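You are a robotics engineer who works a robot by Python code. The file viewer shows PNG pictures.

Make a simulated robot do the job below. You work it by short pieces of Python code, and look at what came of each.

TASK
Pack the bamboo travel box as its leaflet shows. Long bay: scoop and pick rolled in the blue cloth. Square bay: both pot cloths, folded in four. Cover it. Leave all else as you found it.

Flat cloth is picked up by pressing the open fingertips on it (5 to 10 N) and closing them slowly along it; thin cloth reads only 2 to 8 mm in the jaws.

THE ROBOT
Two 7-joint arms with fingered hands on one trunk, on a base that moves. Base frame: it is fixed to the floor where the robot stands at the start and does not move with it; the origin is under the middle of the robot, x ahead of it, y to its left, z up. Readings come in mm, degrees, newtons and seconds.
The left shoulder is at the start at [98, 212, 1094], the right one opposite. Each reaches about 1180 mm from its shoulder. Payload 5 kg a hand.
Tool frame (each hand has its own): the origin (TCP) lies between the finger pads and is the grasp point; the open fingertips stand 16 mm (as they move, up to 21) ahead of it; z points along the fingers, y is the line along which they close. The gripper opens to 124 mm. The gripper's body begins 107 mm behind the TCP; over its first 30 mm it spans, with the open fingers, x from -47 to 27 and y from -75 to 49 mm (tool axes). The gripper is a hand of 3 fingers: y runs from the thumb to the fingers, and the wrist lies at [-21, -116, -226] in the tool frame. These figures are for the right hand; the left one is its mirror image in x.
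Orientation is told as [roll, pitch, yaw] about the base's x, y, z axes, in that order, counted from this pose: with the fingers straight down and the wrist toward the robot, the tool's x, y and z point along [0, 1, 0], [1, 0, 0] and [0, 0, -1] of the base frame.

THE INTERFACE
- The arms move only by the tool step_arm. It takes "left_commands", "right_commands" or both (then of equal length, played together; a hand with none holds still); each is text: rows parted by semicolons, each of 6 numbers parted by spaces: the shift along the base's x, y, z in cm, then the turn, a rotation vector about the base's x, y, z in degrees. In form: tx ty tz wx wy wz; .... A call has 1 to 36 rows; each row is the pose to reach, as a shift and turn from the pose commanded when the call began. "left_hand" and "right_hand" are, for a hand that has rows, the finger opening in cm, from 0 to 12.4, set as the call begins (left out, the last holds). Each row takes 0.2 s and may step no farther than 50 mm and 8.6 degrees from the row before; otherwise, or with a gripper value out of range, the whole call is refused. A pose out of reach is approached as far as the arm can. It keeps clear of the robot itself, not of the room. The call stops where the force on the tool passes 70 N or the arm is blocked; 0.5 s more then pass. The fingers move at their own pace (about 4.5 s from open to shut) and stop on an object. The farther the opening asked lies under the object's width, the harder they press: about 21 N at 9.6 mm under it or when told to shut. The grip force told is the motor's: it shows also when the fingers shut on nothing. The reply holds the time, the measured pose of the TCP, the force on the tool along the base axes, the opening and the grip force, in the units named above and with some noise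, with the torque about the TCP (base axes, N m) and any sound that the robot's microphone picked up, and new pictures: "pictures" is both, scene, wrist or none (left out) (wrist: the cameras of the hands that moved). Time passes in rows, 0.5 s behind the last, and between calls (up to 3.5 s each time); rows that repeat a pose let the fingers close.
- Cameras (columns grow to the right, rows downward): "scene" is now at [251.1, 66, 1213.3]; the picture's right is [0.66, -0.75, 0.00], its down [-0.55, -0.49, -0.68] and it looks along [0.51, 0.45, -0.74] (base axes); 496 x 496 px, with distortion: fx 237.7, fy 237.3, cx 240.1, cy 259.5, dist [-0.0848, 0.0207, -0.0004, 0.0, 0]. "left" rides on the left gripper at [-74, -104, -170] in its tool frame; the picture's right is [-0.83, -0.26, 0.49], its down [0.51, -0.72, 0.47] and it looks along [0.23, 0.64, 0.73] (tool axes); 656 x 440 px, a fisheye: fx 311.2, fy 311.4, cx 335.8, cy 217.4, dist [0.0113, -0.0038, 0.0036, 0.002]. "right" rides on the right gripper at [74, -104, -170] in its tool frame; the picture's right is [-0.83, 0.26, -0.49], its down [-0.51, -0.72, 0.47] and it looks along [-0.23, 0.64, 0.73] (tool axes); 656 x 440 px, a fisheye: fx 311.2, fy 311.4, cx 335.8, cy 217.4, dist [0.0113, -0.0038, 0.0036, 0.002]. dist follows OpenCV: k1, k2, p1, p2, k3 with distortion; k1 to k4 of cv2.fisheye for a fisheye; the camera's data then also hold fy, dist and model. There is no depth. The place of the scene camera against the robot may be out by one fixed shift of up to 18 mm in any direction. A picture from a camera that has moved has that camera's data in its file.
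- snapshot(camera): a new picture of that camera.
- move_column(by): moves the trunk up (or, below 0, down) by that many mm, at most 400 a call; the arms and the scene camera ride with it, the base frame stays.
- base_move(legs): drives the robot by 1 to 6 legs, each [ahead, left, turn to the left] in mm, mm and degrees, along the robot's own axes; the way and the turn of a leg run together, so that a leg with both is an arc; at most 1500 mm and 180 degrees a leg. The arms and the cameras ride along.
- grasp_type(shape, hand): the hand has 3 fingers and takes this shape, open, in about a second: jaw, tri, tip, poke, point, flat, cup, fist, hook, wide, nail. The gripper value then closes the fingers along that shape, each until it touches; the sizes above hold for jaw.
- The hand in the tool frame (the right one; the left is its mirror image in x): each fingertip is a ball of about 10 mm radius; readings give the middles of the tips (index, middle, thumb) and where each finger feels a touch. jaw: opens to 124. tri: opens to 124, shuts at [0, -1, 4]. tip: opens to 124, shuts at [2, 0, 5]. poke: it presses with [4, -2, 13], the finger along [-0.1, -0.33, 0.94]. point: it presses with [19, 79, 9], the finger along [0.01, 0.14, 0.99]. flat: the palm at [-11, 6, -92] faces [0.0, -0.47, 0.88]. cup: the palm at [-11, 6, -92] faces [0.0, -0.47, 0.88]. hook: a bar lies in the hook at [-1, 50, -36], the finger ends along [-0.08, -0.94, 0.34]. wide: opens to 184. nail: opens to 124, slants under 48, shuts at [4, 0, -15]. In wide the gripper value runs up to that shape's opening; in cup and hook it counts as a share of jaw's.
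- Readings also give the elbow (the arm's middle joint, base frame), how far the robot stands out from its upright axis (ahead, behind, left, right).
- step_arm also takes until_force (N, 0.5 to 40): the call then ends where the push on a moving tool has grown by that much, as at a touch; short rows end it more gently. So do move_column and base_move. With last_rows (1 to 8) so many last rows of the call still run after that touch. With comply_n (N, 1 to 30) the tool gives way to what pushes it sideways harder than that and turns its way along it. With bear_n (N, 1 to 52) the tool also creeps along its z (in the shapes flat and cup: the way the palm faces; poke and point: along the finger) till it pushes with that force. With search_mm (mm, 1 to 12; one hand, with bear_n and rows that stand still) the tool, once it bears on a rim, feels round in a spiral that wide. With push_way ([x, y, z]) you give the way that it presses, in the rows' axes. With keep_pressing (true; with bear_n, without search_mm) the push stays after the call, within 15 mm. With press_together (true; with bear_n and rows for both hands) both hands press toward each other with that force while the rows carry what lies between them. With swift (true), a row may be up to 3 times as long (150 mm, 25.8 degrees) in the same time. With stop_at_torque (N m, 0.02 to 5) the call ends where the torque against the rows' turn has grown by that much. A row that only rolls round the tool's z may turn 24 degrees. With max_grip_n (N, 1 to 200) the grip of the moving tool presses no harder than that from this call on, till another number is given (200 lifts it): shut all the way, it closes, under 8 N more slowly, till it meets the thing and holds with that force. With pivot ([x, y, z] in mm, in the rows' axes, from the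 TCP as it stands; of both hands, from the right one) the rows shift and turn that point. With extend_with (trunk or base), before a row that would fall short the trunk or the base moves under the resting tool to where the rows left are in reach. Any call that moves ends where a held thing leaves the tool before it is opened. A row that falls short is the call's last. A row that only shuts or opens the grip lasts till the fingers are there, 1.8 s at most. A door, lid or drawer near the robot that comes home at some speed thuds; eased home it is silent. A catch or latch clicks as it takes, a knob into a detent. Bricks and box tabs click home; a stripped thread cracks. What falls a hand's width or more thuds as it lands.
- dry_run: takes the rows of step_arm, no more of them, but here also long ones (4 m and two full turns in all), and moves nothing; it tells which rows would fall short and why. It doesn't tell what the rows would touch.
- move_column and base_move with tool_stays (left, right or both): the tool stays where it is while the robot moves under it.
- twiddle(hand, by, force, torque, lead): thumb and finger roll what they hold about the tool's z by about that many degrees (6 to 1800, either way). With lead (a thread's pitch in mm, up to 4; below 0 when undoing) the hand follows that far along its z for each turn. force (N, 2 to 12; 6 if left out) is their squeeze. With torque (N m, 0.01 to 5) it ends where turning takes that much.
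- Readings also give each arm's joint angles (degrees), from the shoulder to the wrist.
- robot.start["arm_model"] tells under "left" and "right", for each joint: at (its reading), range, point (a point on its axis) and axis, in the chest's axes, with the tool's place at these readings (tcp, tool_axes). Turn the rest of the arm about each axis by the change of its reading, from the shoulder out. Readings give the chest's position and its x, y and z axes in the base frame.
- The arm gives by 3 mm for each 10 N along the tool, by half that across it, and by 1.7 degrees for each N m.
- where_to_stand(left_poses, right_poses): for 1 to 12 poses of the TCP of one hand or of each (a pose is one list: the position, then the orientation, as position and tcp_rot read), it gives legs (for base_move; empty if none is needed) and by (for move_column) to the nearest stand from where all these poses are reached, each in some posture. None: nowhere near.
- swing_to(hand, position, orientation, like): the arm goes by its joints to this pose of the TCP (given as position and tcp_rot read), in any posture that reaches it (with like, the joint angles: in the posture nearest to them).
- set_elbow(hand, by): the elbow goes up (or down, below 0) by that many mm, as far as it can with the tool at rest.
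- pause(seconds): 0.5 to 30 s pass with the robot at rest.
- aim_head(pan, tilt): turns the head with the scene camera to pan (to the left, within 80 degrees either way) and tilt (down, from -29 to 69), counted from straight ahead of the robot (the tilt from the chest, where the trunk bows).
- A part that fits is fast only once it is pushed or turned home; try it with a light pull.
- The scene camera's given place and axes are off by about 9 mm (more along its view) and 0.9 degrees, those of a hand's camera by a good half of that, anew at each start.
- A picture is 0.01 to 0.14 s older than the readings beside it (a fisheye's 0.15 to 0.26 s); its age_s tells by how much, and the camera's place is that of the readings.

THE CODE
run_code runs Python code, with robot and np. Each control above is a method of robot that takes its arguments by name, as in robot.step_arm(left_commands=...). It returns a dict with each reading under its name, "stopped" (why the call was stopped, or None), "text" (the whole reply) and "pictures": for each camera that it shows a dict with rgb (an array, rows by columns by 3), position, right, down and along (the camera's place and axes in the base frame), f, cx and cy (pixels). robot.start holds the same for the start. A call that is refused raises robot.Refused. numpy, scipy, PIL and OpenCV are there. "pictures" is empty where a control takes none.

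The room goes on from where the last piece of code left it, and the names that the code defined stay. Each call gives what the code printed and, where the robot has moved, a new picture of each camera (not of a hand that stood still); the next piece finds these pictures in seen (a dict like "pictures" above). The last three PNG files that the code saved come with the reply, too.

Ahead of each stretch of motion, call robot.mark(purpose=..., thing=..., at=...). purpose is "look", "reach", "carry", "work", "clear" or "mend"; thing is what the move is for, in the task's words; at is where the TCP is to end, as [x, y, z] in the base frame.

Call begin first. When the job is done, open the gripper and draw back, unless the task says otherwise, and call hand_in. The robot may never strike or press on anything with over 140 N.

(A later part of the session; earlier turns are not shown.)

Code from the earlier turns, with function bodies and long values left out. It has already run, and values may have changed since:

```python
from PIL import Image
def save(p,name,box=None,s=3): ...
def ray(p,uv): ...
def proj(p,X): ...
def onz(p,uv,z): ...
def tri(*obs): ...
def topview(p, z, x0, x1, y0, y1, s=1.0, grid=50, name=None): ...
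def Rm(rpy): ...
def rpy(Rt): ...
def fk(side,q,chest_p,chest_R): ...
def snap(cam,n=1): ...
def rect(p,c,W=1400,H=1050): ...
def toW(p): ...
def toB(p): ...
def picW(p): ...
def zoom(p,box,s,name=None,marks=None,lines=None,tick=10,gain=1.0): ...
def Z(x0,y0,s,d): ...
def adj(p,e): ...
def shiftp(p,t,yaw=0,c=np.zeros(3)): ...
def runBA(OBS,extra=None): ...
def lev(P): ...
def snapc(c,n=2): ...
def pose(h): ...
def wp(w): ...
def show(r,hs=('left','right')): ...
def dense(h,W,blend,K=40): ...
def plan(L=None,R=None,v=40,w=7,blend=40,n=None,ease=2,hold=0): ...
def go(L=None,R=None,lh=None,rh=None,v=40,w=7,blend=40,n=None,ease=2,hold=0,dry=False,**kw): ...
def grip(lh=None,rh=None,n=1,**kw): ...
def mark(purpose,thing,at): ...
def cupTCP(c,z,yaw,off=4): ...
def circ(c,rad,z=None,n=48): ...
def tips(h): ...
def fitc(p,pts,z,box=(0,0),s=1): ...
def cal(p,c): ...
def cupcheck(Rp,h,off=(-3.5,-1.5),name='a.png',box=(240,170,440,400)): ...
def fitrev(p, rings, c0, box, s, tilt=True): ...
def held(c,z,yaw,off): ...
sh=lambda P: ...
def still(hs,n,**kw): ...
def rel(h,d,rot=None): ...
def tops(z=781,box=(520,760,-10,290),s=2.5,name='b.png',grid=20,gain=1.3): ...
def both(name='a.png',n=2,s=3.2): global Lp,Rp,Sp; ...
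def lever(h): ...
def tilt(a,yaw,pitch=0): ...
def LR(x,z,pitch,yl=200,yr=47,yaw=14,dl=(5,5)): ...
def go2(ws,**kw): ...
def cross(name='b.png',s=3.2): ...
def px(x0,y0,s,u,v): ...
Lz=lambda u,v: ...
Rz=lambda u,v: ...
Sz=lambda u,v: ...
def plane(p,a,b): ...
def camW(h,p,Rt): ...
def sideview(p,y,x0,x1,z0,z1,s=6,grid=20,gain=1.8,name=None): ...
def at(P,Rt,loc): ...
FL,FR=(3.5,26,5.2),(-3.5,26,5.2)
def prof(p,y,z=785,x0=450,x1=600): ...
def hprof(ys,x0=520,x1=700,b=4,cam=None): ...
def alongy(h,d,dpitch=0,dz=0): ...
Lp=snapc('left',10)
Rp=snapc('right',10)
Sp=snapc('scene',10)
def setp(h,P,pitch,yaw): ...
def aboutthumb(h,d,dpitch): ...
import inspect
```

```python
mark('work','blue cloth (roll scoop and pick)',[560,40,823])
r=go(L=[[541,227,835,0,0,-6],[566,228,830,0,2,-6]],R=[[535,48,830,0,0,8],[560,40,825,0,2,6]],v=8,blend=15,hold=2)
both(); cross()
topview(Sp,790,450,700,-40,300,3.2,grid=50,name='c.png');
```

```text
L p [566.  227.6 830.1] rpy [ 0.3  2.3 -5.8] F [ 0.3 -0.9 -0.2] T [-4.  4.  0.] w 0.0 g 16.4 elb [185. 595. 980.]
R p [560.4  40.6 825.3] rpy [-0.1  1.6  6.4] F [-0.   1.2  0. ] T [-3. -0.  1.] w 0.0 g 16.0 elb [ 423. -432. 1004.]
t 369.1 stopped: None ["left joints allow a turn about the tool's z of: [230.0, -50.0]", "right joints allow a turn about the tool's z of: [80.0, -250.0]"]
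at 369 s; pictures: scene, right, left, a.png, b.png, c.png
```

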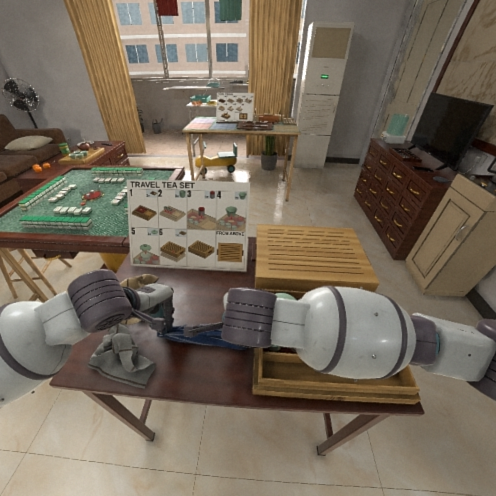

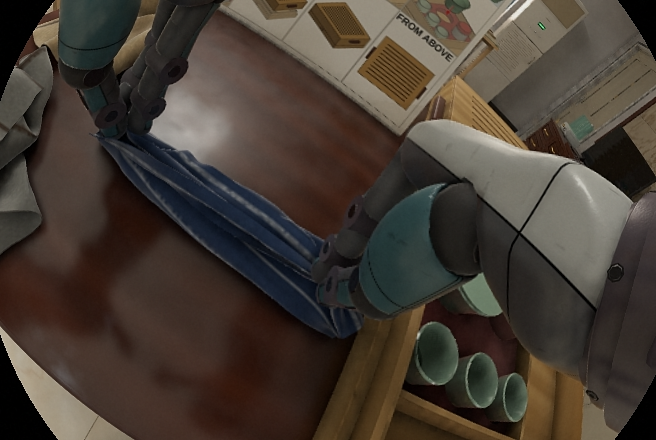

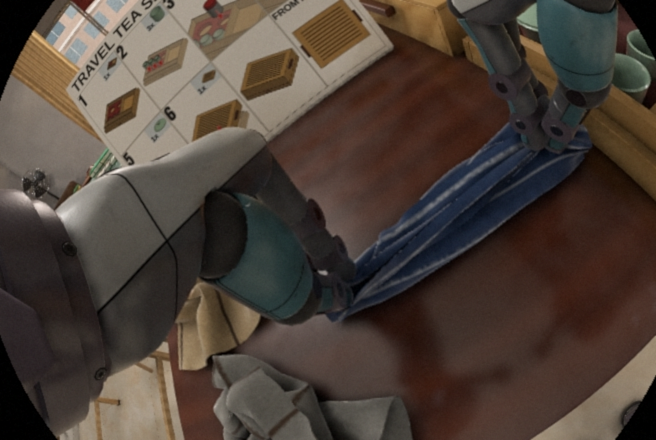

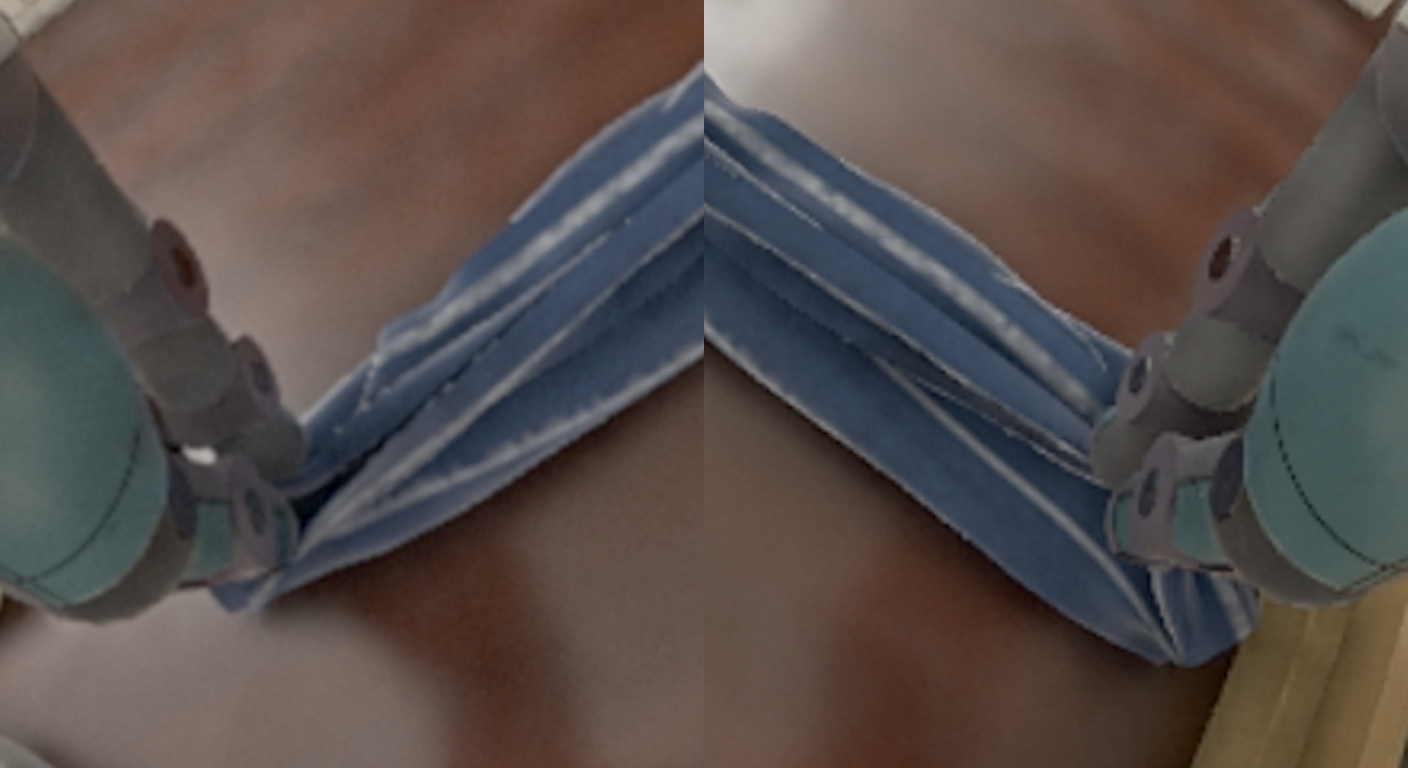

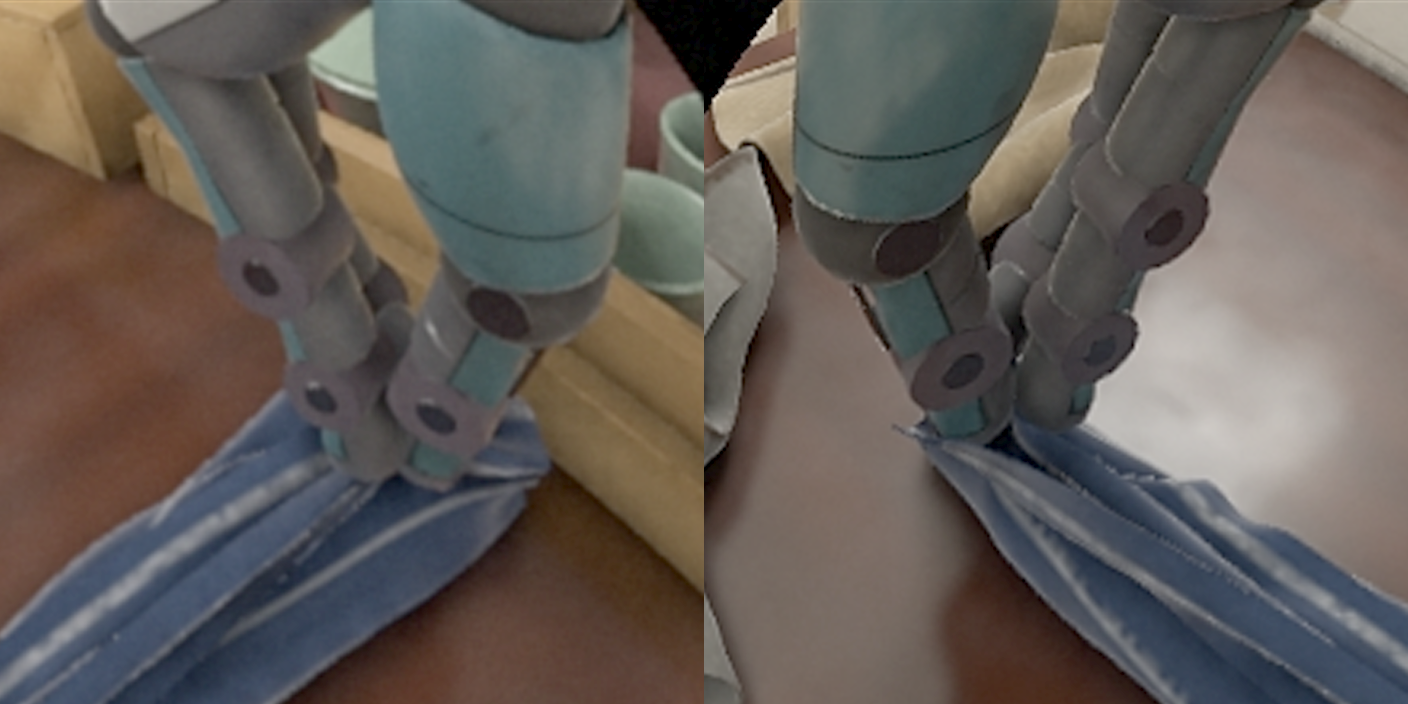

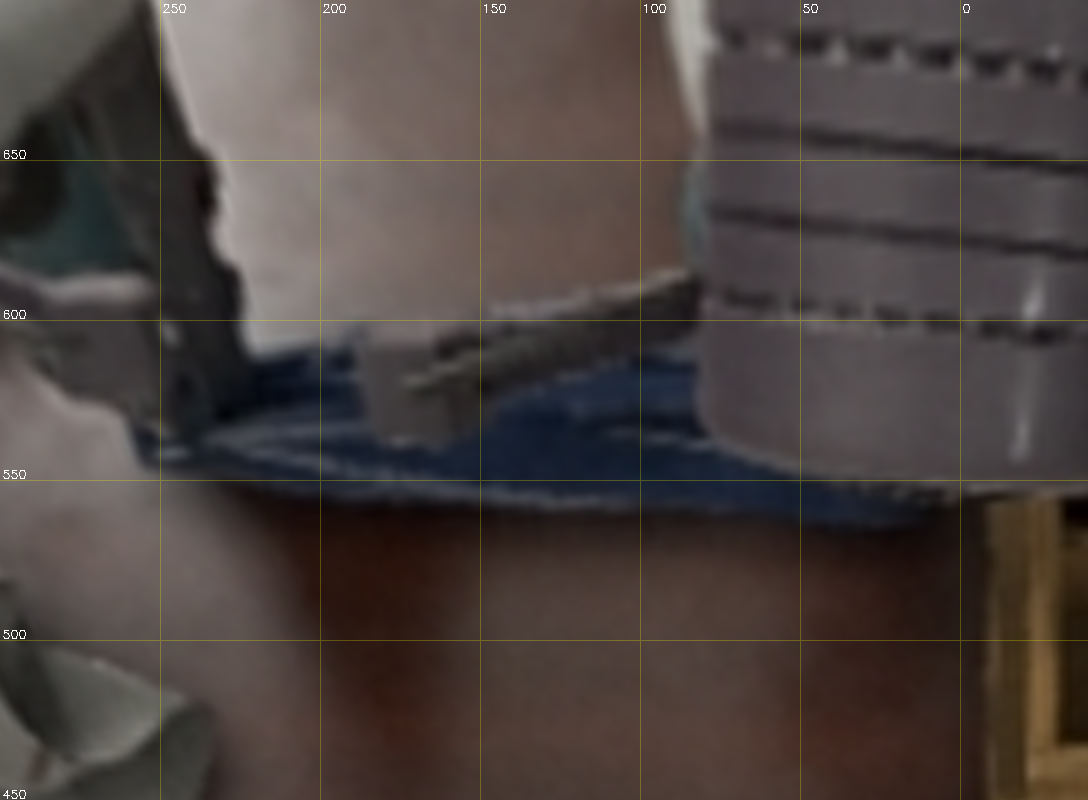

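```python
tops(z=800,box=(500,640,-10,290),s=3.2,name='a.png')
im=np.vstack([topview(Lp,803,500,640,-10,290,4.4,grid=20),topview(Rp,803,500,640,-10,290,4.4,grid=20)])
Image.fromarray((255*(im/255.)**(1/1.5)).astype(np.uint8)).save('a.png')
print(tips('left'),tips('right'))
```

```text
[[567.8 217.  824.8]
 [568.6 241.8 824.7]
 [553.3 229.5 826.9]] [[559.9  50.9 821.7]
 [566.1  26.2 821.7]
 [550.   38.2 821.5]]
at 369 s; pictures: a.png
```

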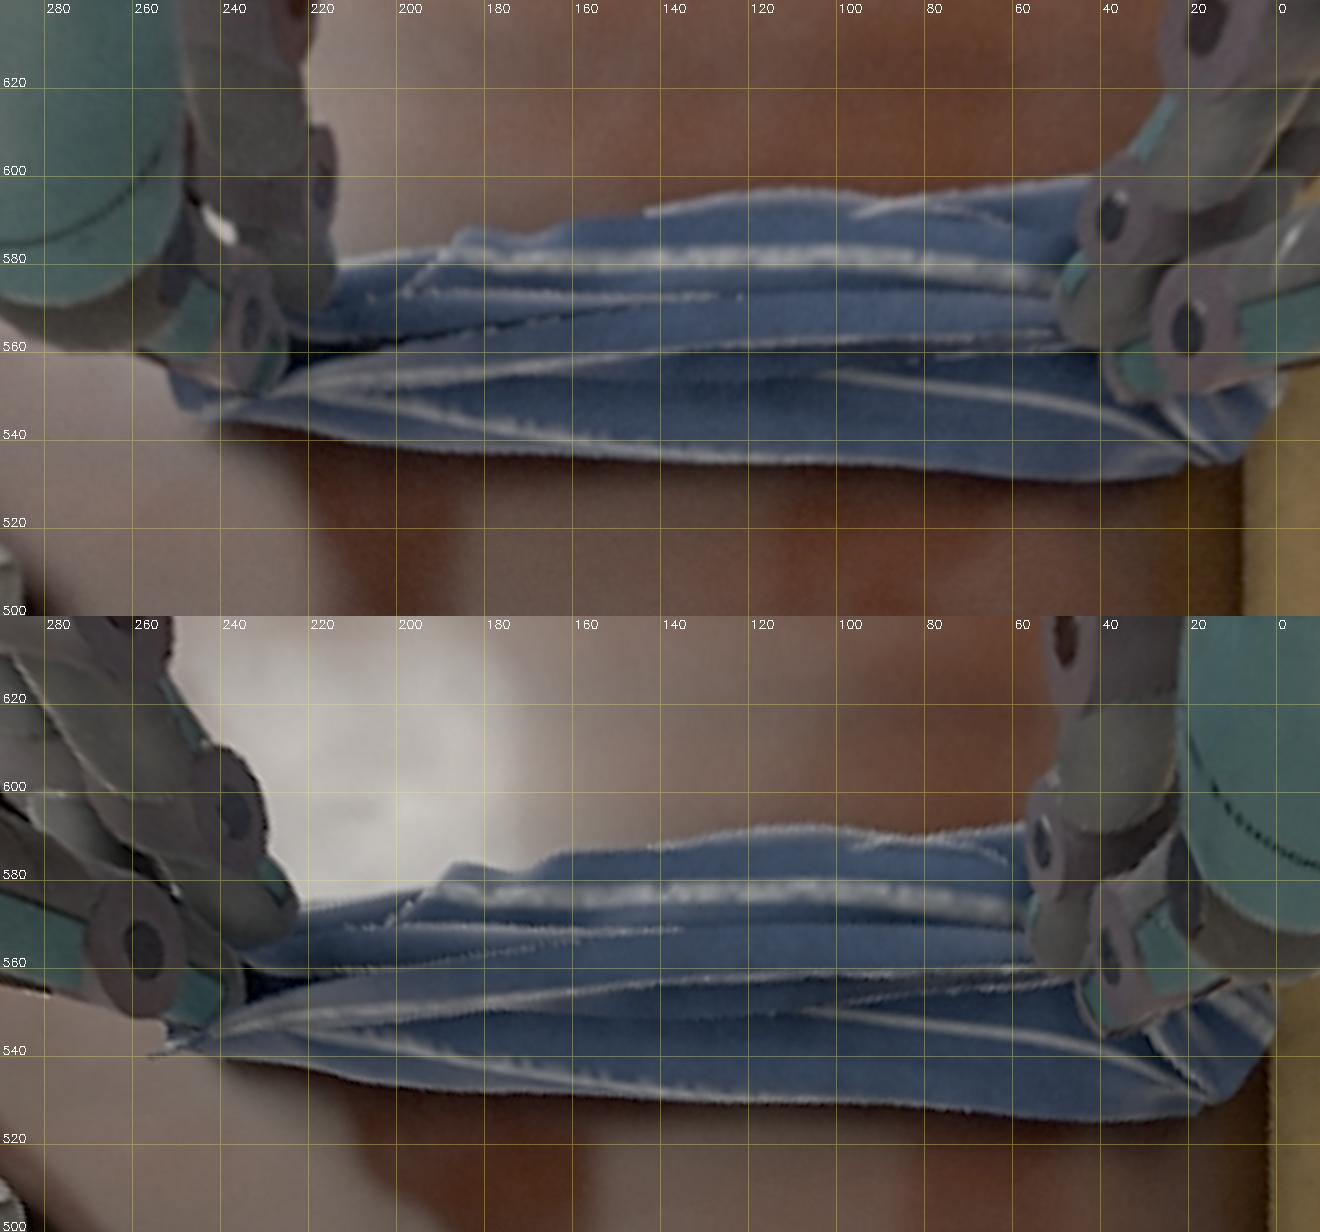

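```python
mark('work','blue cloth (roll scoop and pick)',[574,64,821])
r=go(L=[[580,252,826,0,2,-4]],R=[[574,65,821,0,2,6]],v=7,hold=2)
both(); cross()
def tv2(z=800,box=(500,640,-10,290),s=4.4,name='c.png',gain=1.5):
    im=np.vstack([topview(Lp,z,*box,s,grid=20),topview(Rp,z,*box,s,grid=20)])
    Image.fromarray((255*(im/255.)**(1/gain)).astype(np.uint8)).save(name)
tv2(800,(510,650,0,300))
```

```text
L p [579.7 252.3 825.8] rpy [-0.1  1.9 -4.1] F [ 0.5 -0.8 -0.3] T [-4.  6.  0.] w 0.0 g 15.7 elb [176. 604. 990.]
R p [573.4  64.7 821.5] rpy [-0.   2.   5.9] F [-0.   0.9  0. ] T [-2.  0.  1.] w 0.0 g 16.0 elb [ 436. -407. 1001.]
t 371.0 stopped: None ["left joints allow a turn about the tool's z of: [230.0, -50.0]", "right joints allow a turn about the tool's z of: [80.0, -250.0]"]
at 371 s; pictures: scene, right, left, a.png, b.png, c.png
```

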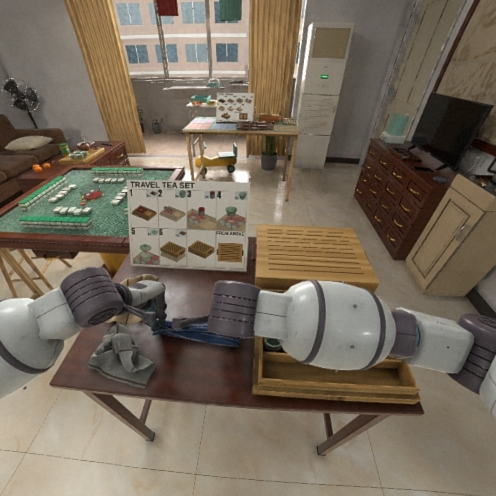

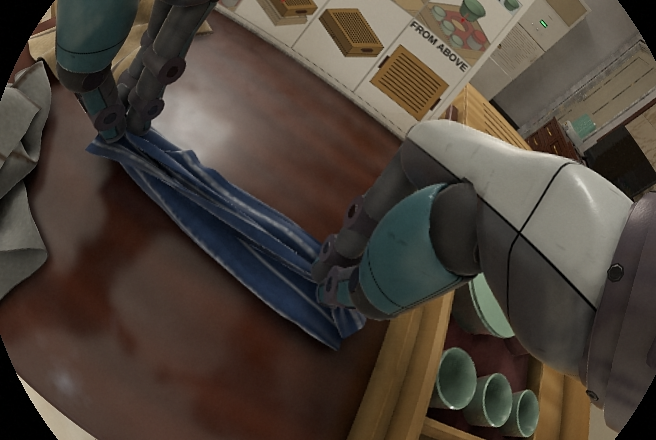

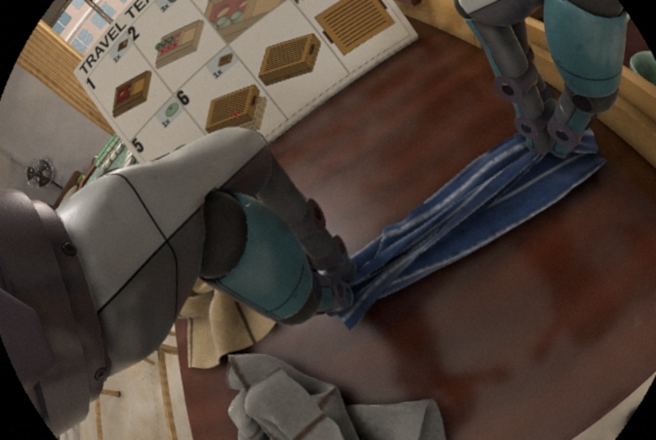

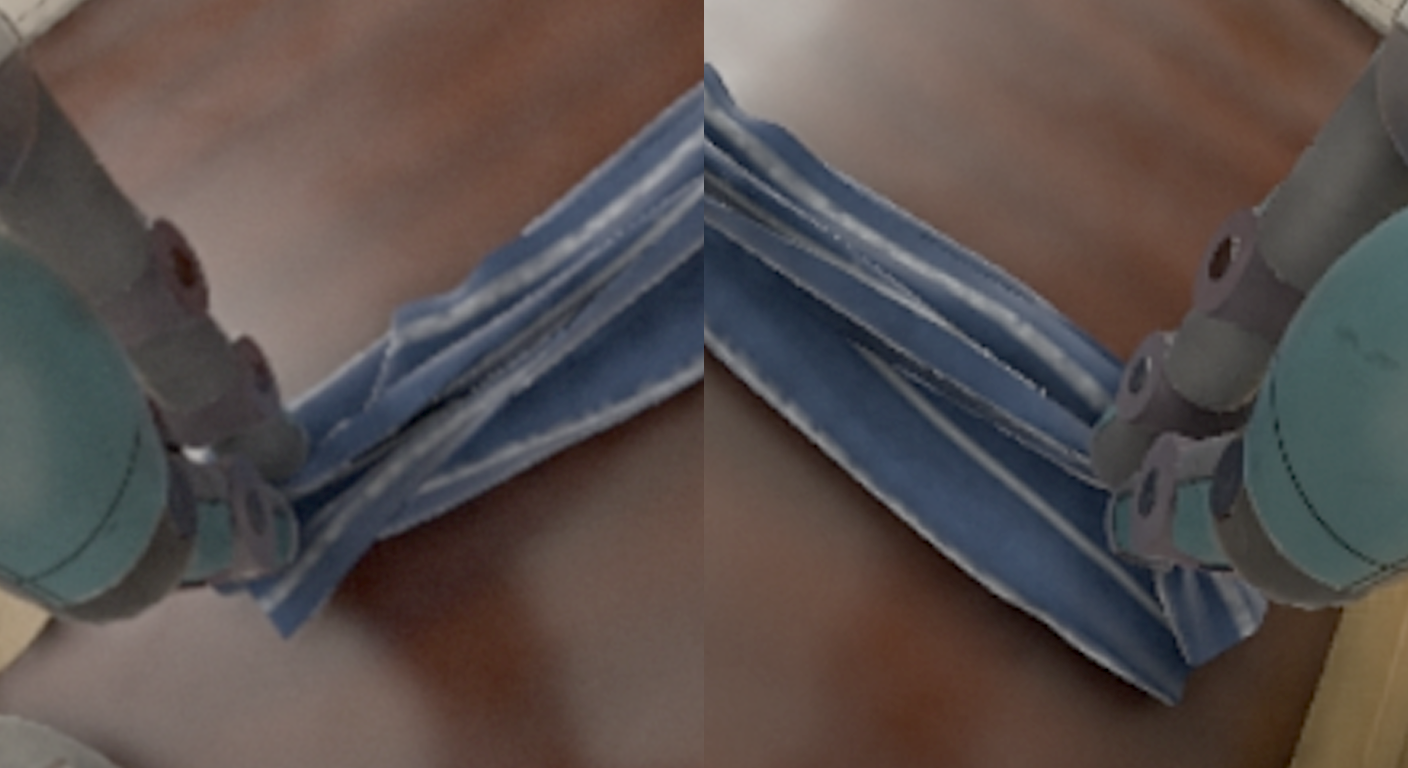

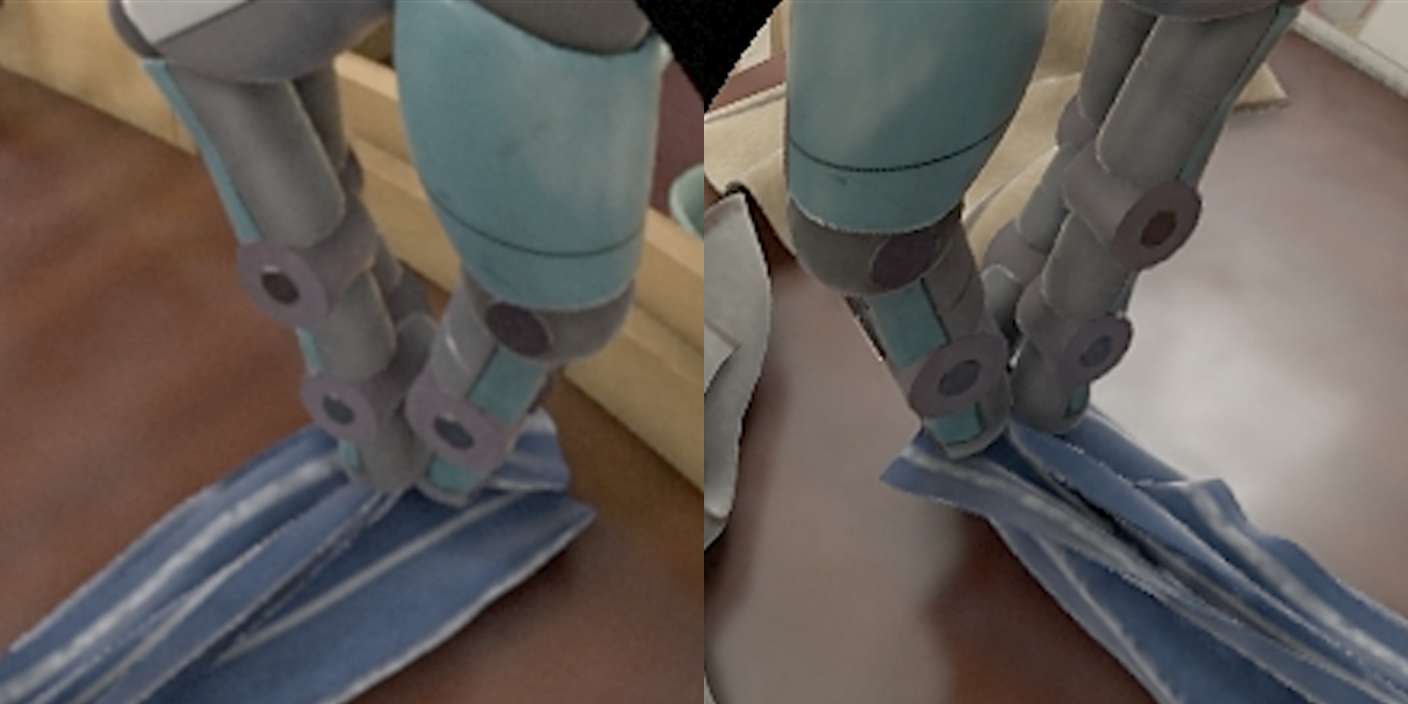

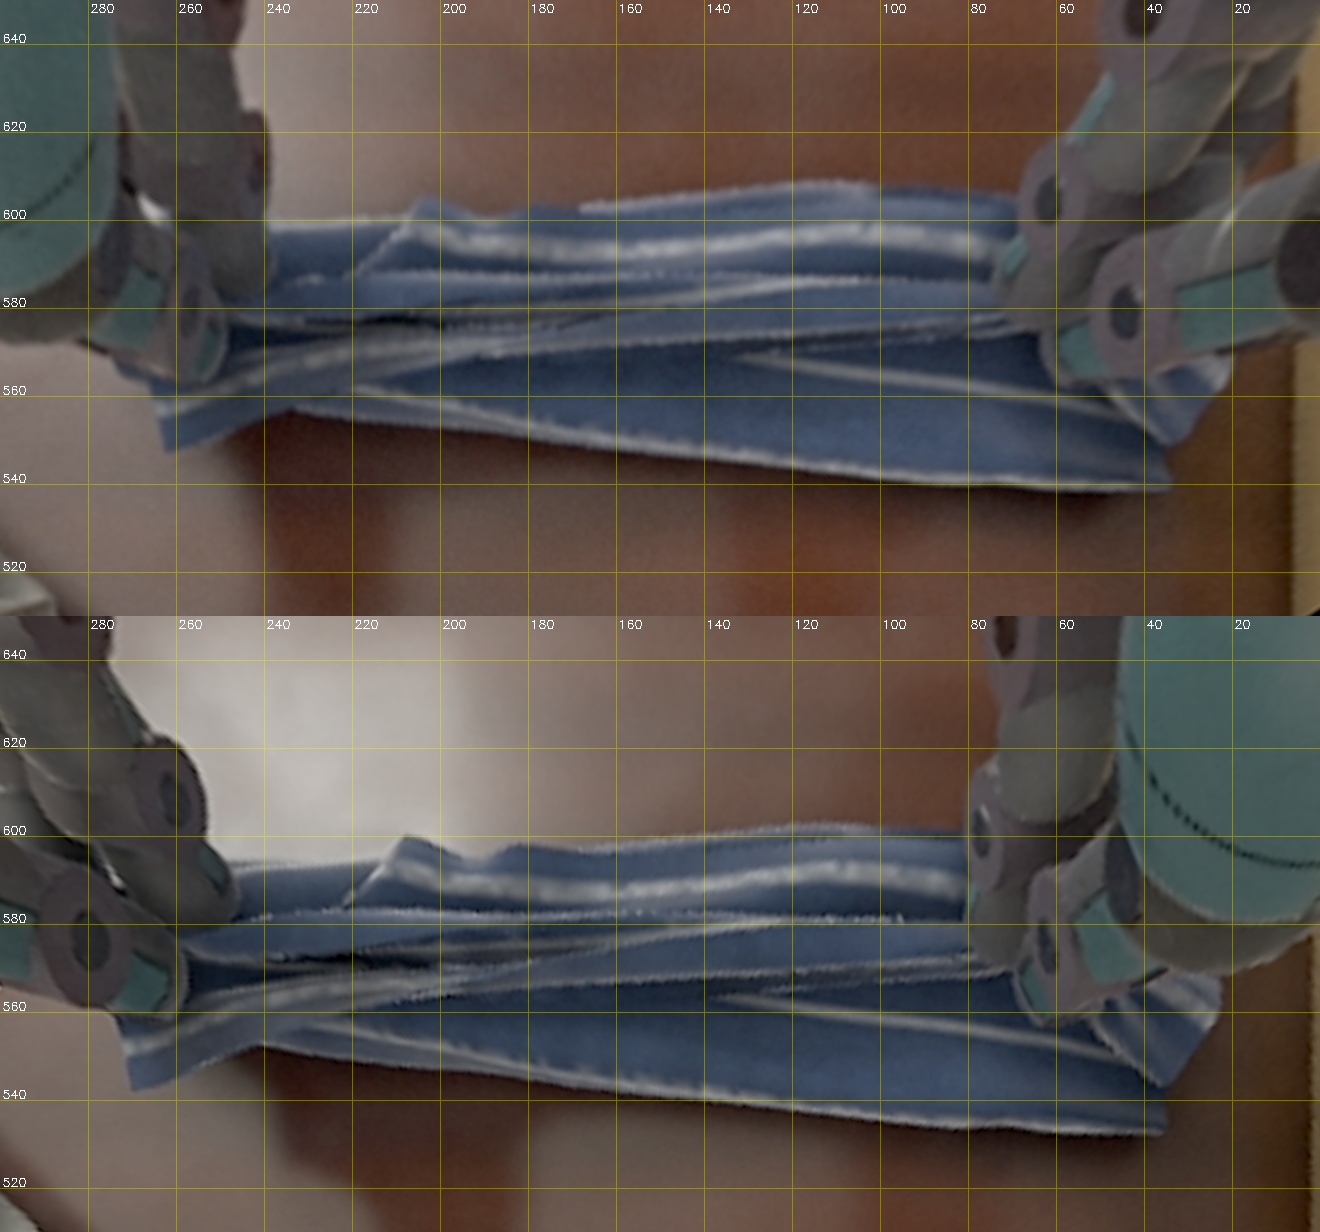

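```python
mark('clear','blue cloth',[578,70,850])
r=grip(26,26,n=3)
r=go(L=[[584,250,846,0,8,-8],[586,235,862,0,14,-12]],R=[[577,65,841,0,8,8],[580,66,857,0,14,12]],v=12,blend=12,lh=30,rh=30)
both(); tv2(797,(510,650,0,300))
```

```text
L p [579.8 252.5 825.8] rpy [-0.1  1.9 -4.1] F [0.5 0.3 0. ] T [-6.  7. -3.] w 26.1 g 0.1 elb [176. 604. 990.]
R p [573.2  64.6 821.4] rpy [-0.1  2.   5.9] F [-0.1  0.  -0.2] T [-0. -5.  2.] w 25.1 g 0.0 elb [ 436. -407. 1001.]
t 372.6 stopped: None ["left joints allow a turn about the tool's z of: [230.0, -50.0]", "right joints allow a turn about the tool's z of: [80.0, -250.0]"]
L p [586.3 234.5 862.7] rpy [  0.1  14.  -12. ] F [ 0.3  0.3 -0.7] T [-8.  2.  1.] w 26.2 g 0.0 elb [245. 582. 994.]
R p [580.6  66.  856.7] rpy [ 0.2 14.  11.8] F [-0.   0.9  0.1] T [-13.  -0.  -2.] w 29.2 g 0.1 elb [ 459. -398. 1031.]
t 374.2 stopped: None ["left joints allow a turn about the tool's z of: [220.0, -120.0]", "right joints allow a turn about the tool's z of: [100.0, -230.0]"]
at 374 s; pictures: scene, right, left, a.png, c.png
```

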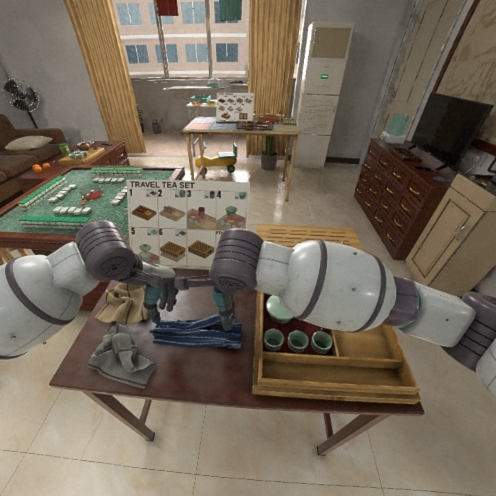

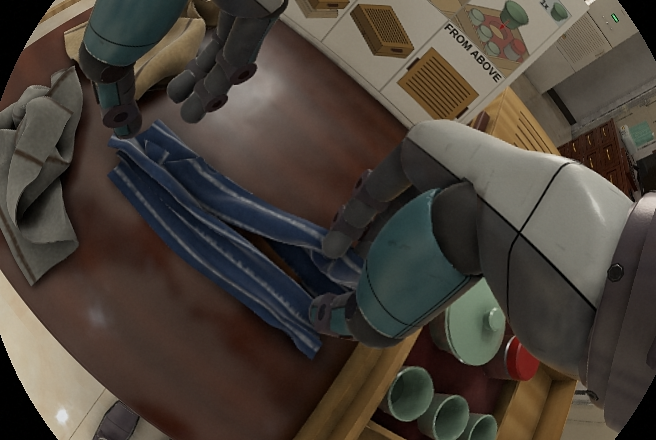

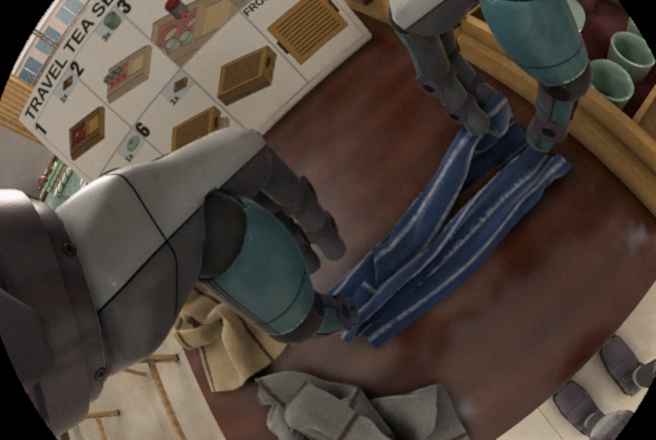

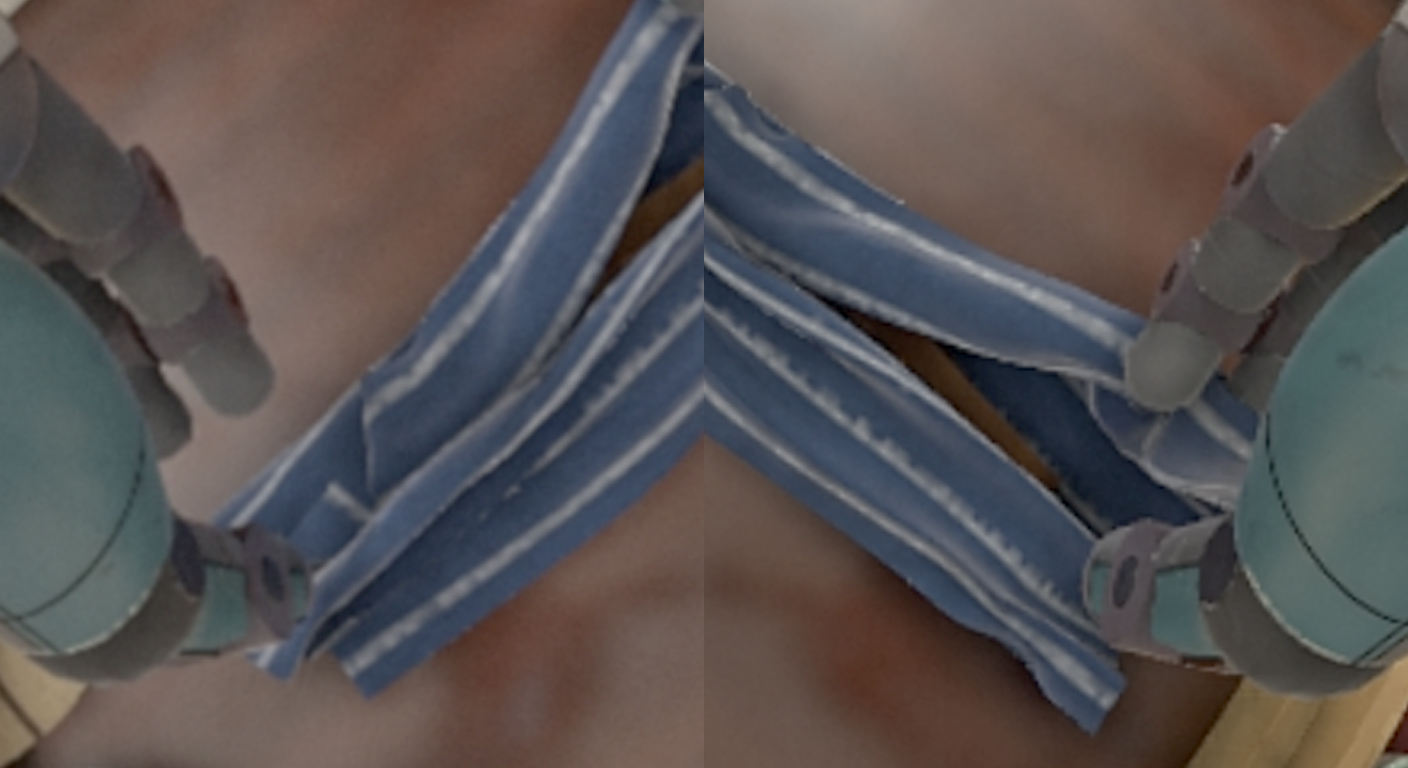

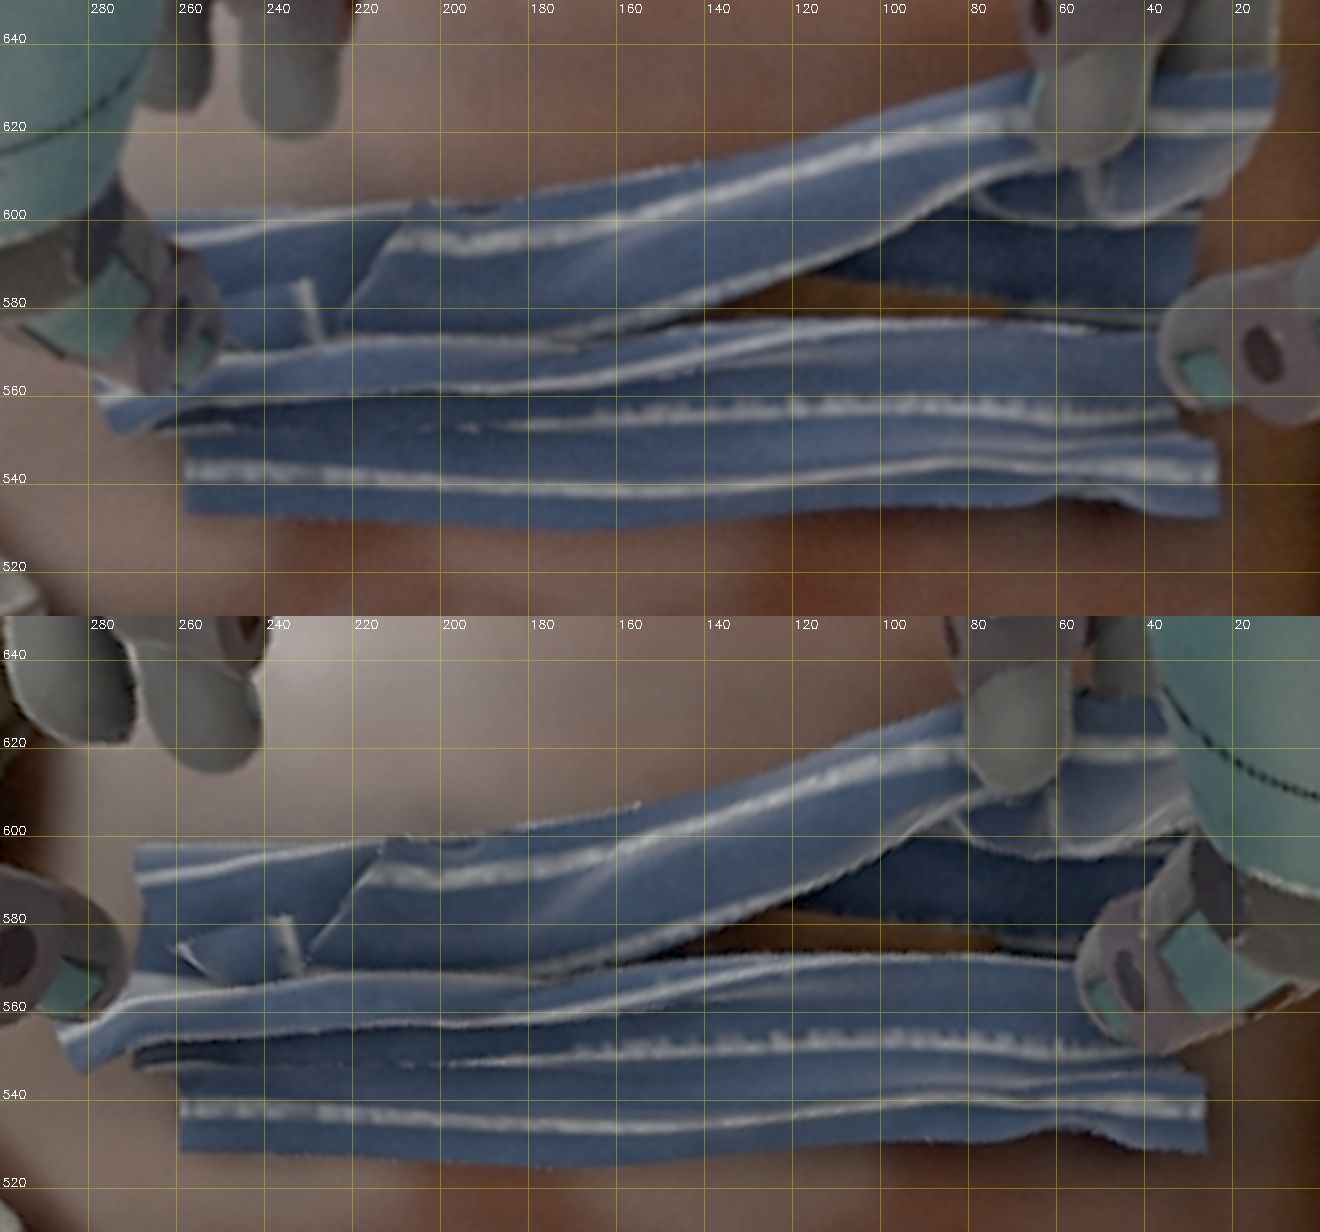

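```python
mark('mend','blue cloth (roll scoop and pick)',[655,50,812])
Rt=Rm([0,18,8])
r=go(R=[at([635,58,843],Rm([0,16,10]),FR),at([676,52,803],Rt,FR)],v=12,blend=25,hold=1)
both(); tv2(788,(510,720,0,300),s=3.6)
print(tips('right'))
```

```text
R p [652.2  51.8 815.4] rpy [-0.2 18.1  8.2] F [-0.1  0.7  0. ] T [-14.  -3.  -1.] w 29.2 g 0.1 elb [ 461. -387. 1027.]
t 376.7 stopped: None ["right joints allow a turn about the tool's z of: [120.0, -220.0]"]
[[672.8  63.2 802.8]
 [676.8  40.1 803. ]
 [626.7  48.  820.3]]
at 377 s; pictures: scene, right, a.png, c.png
```

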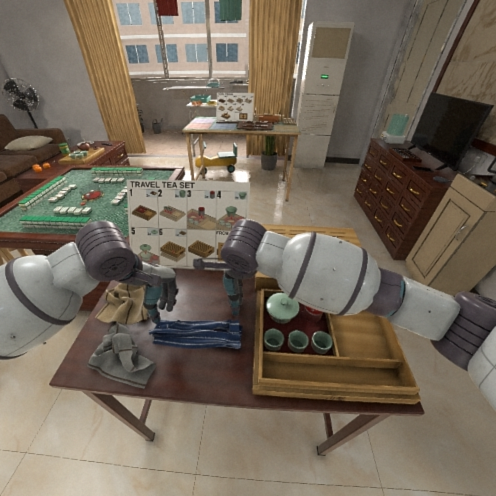

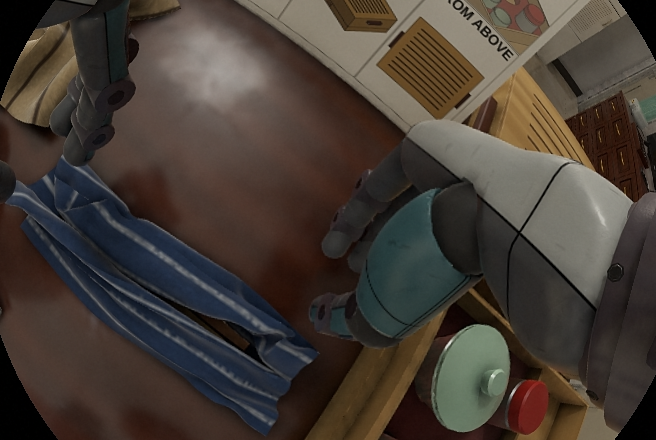

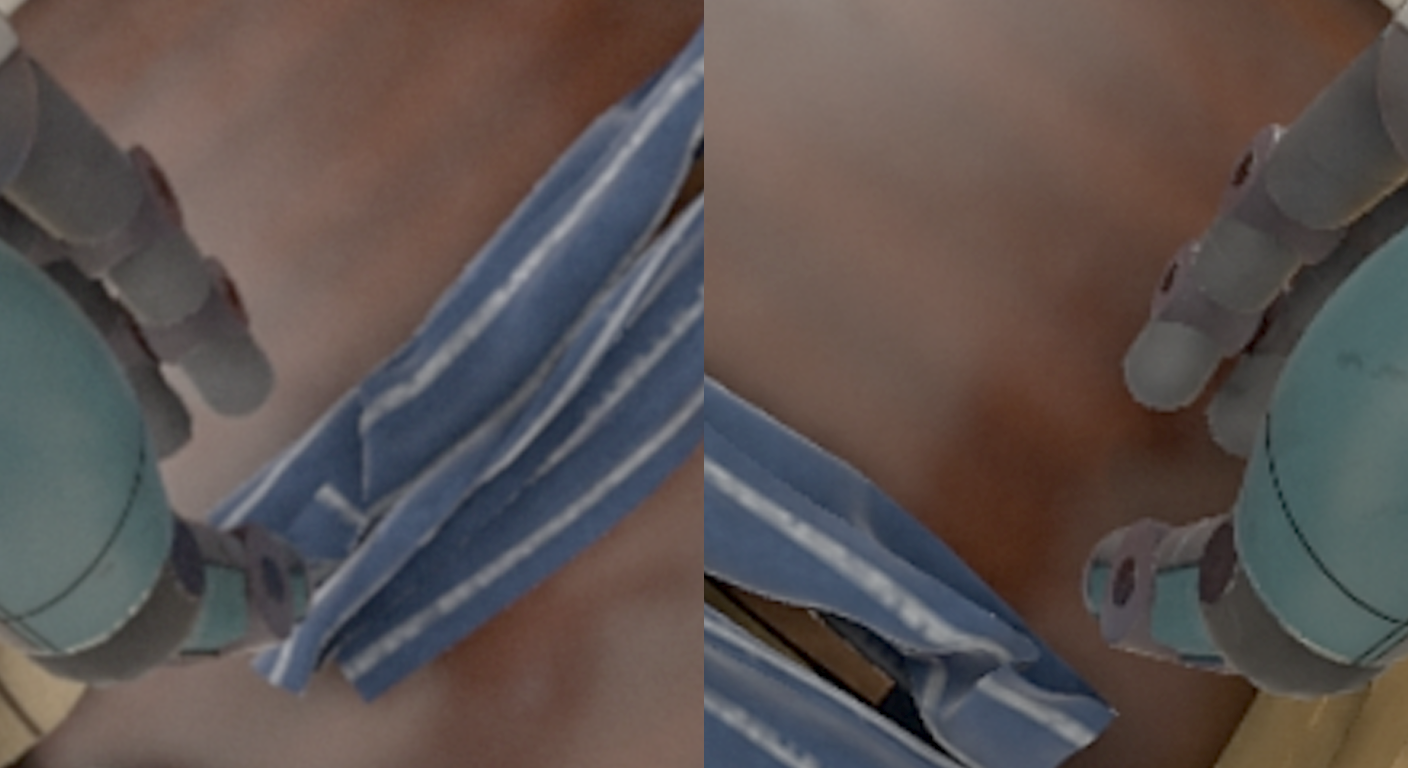

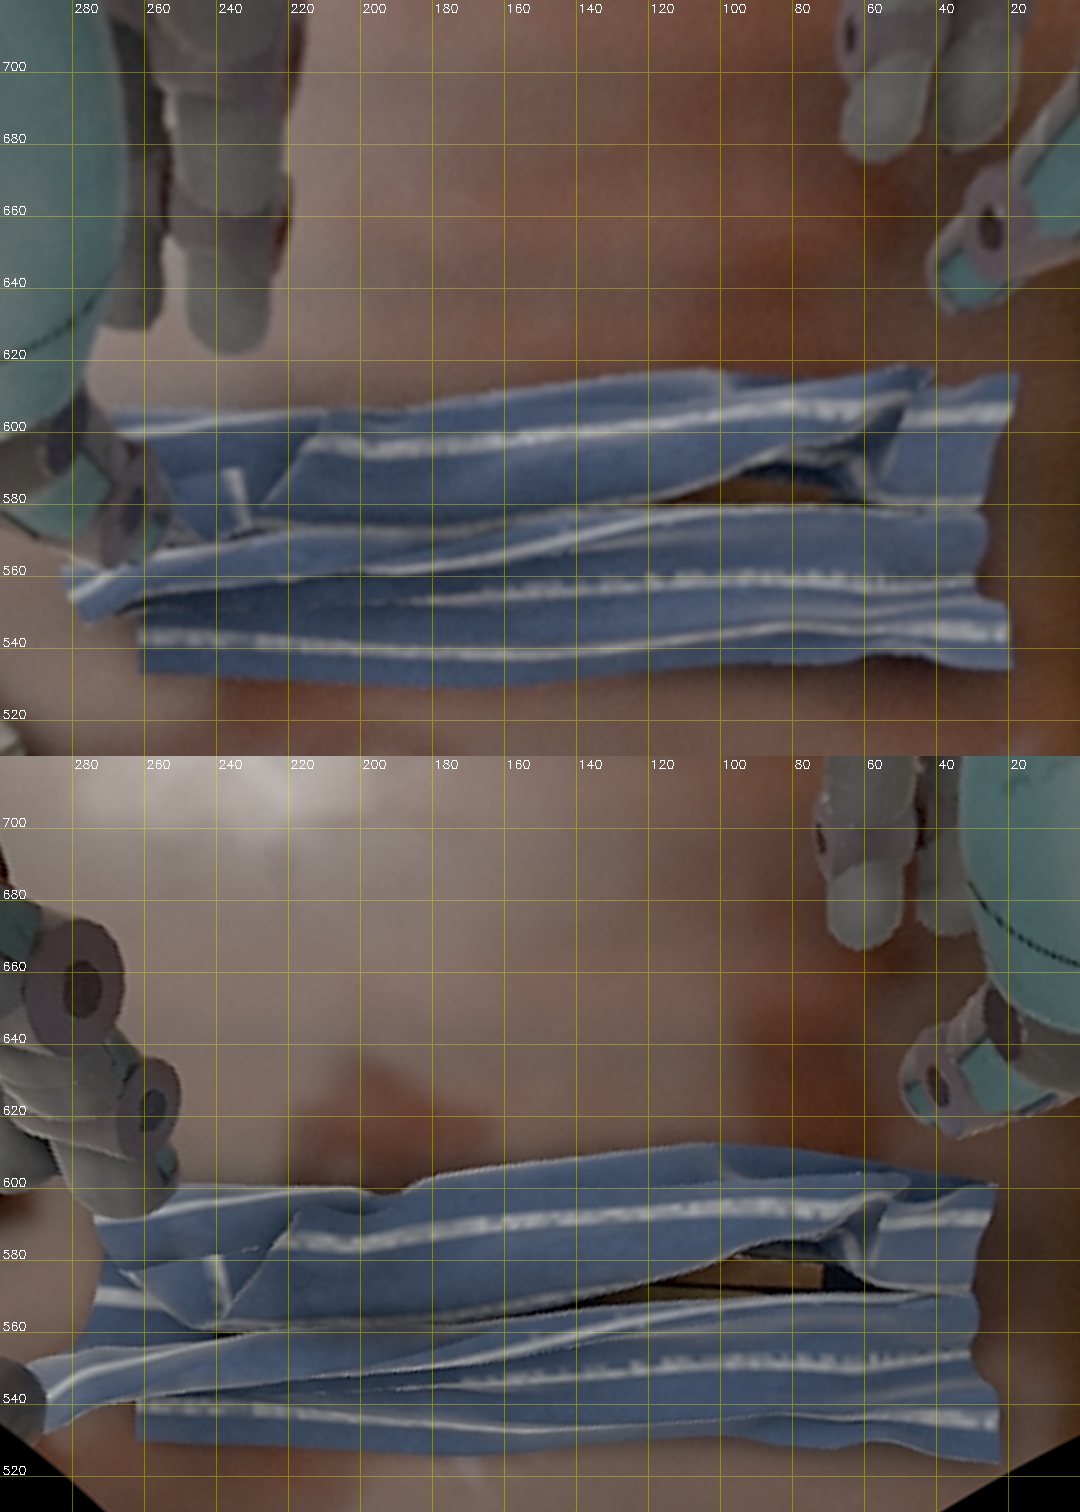

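```python
print(Lp['position'],Rp['position'],Sp['position'])
def hx(xl,xr,z0=788,off=6):
    cl=Lp['position']; cr=Rp['position']
    tl=(xl-cl[0])/(cl[2]-z0); tr=(xr-cr[0])/(cr[2]-z0)
    h=((xl-off)-xr-tl*(-5))/(tl-tr) if False else ((xl-off-5*tl)-xr)/(tl-tr)
    return round(xr-h*tr,1),round(z0+h-779.5,1)
for nm,a,b in [('near edge',529,526),('s1',538,532),('s2',555,547),('s3',567,556),('flap fold',575,565),('s11',599,591),('far',612,607),('pick',586,580)]: print(nm,hx(a,b))
Image.fromarray(zoom(Rp,(0,140,340,440),4,tick=0,gain=1.5)).save('a.png')
Image.fromarray(zoom(Lp,(300,60,620,380),4,tick=0,gain=1.5)).save('b.png')
Image.fromarray(zoom(Sp,(140,290,260,370),10,tick=0,gain=1.5)).save('c.png')
```

```text
[ 508.6  175.3 1055.2] [ 592.   116.4 1011.6] [ 240.5    7.6 1372.2]
near edge (np.float64(523.3), np.float64(-0.6))
s1 (np.float64(531.6), np.float64(7.0))
s2 (np.float64(547.6), np.float64(11.5))
s3 (np.float64(557.7), np.float64(18.8))
flap fold (np.float64(565.9), np.float64(16.0))
s11 (np.float64(591.0), np.float64(9.4))
far (np.float64(607.6), np.float64(-0.7))
pick (np.float64(579.8), np.float64(4.3))
at 377 s; pictures: a.png, b.png, c.png
```

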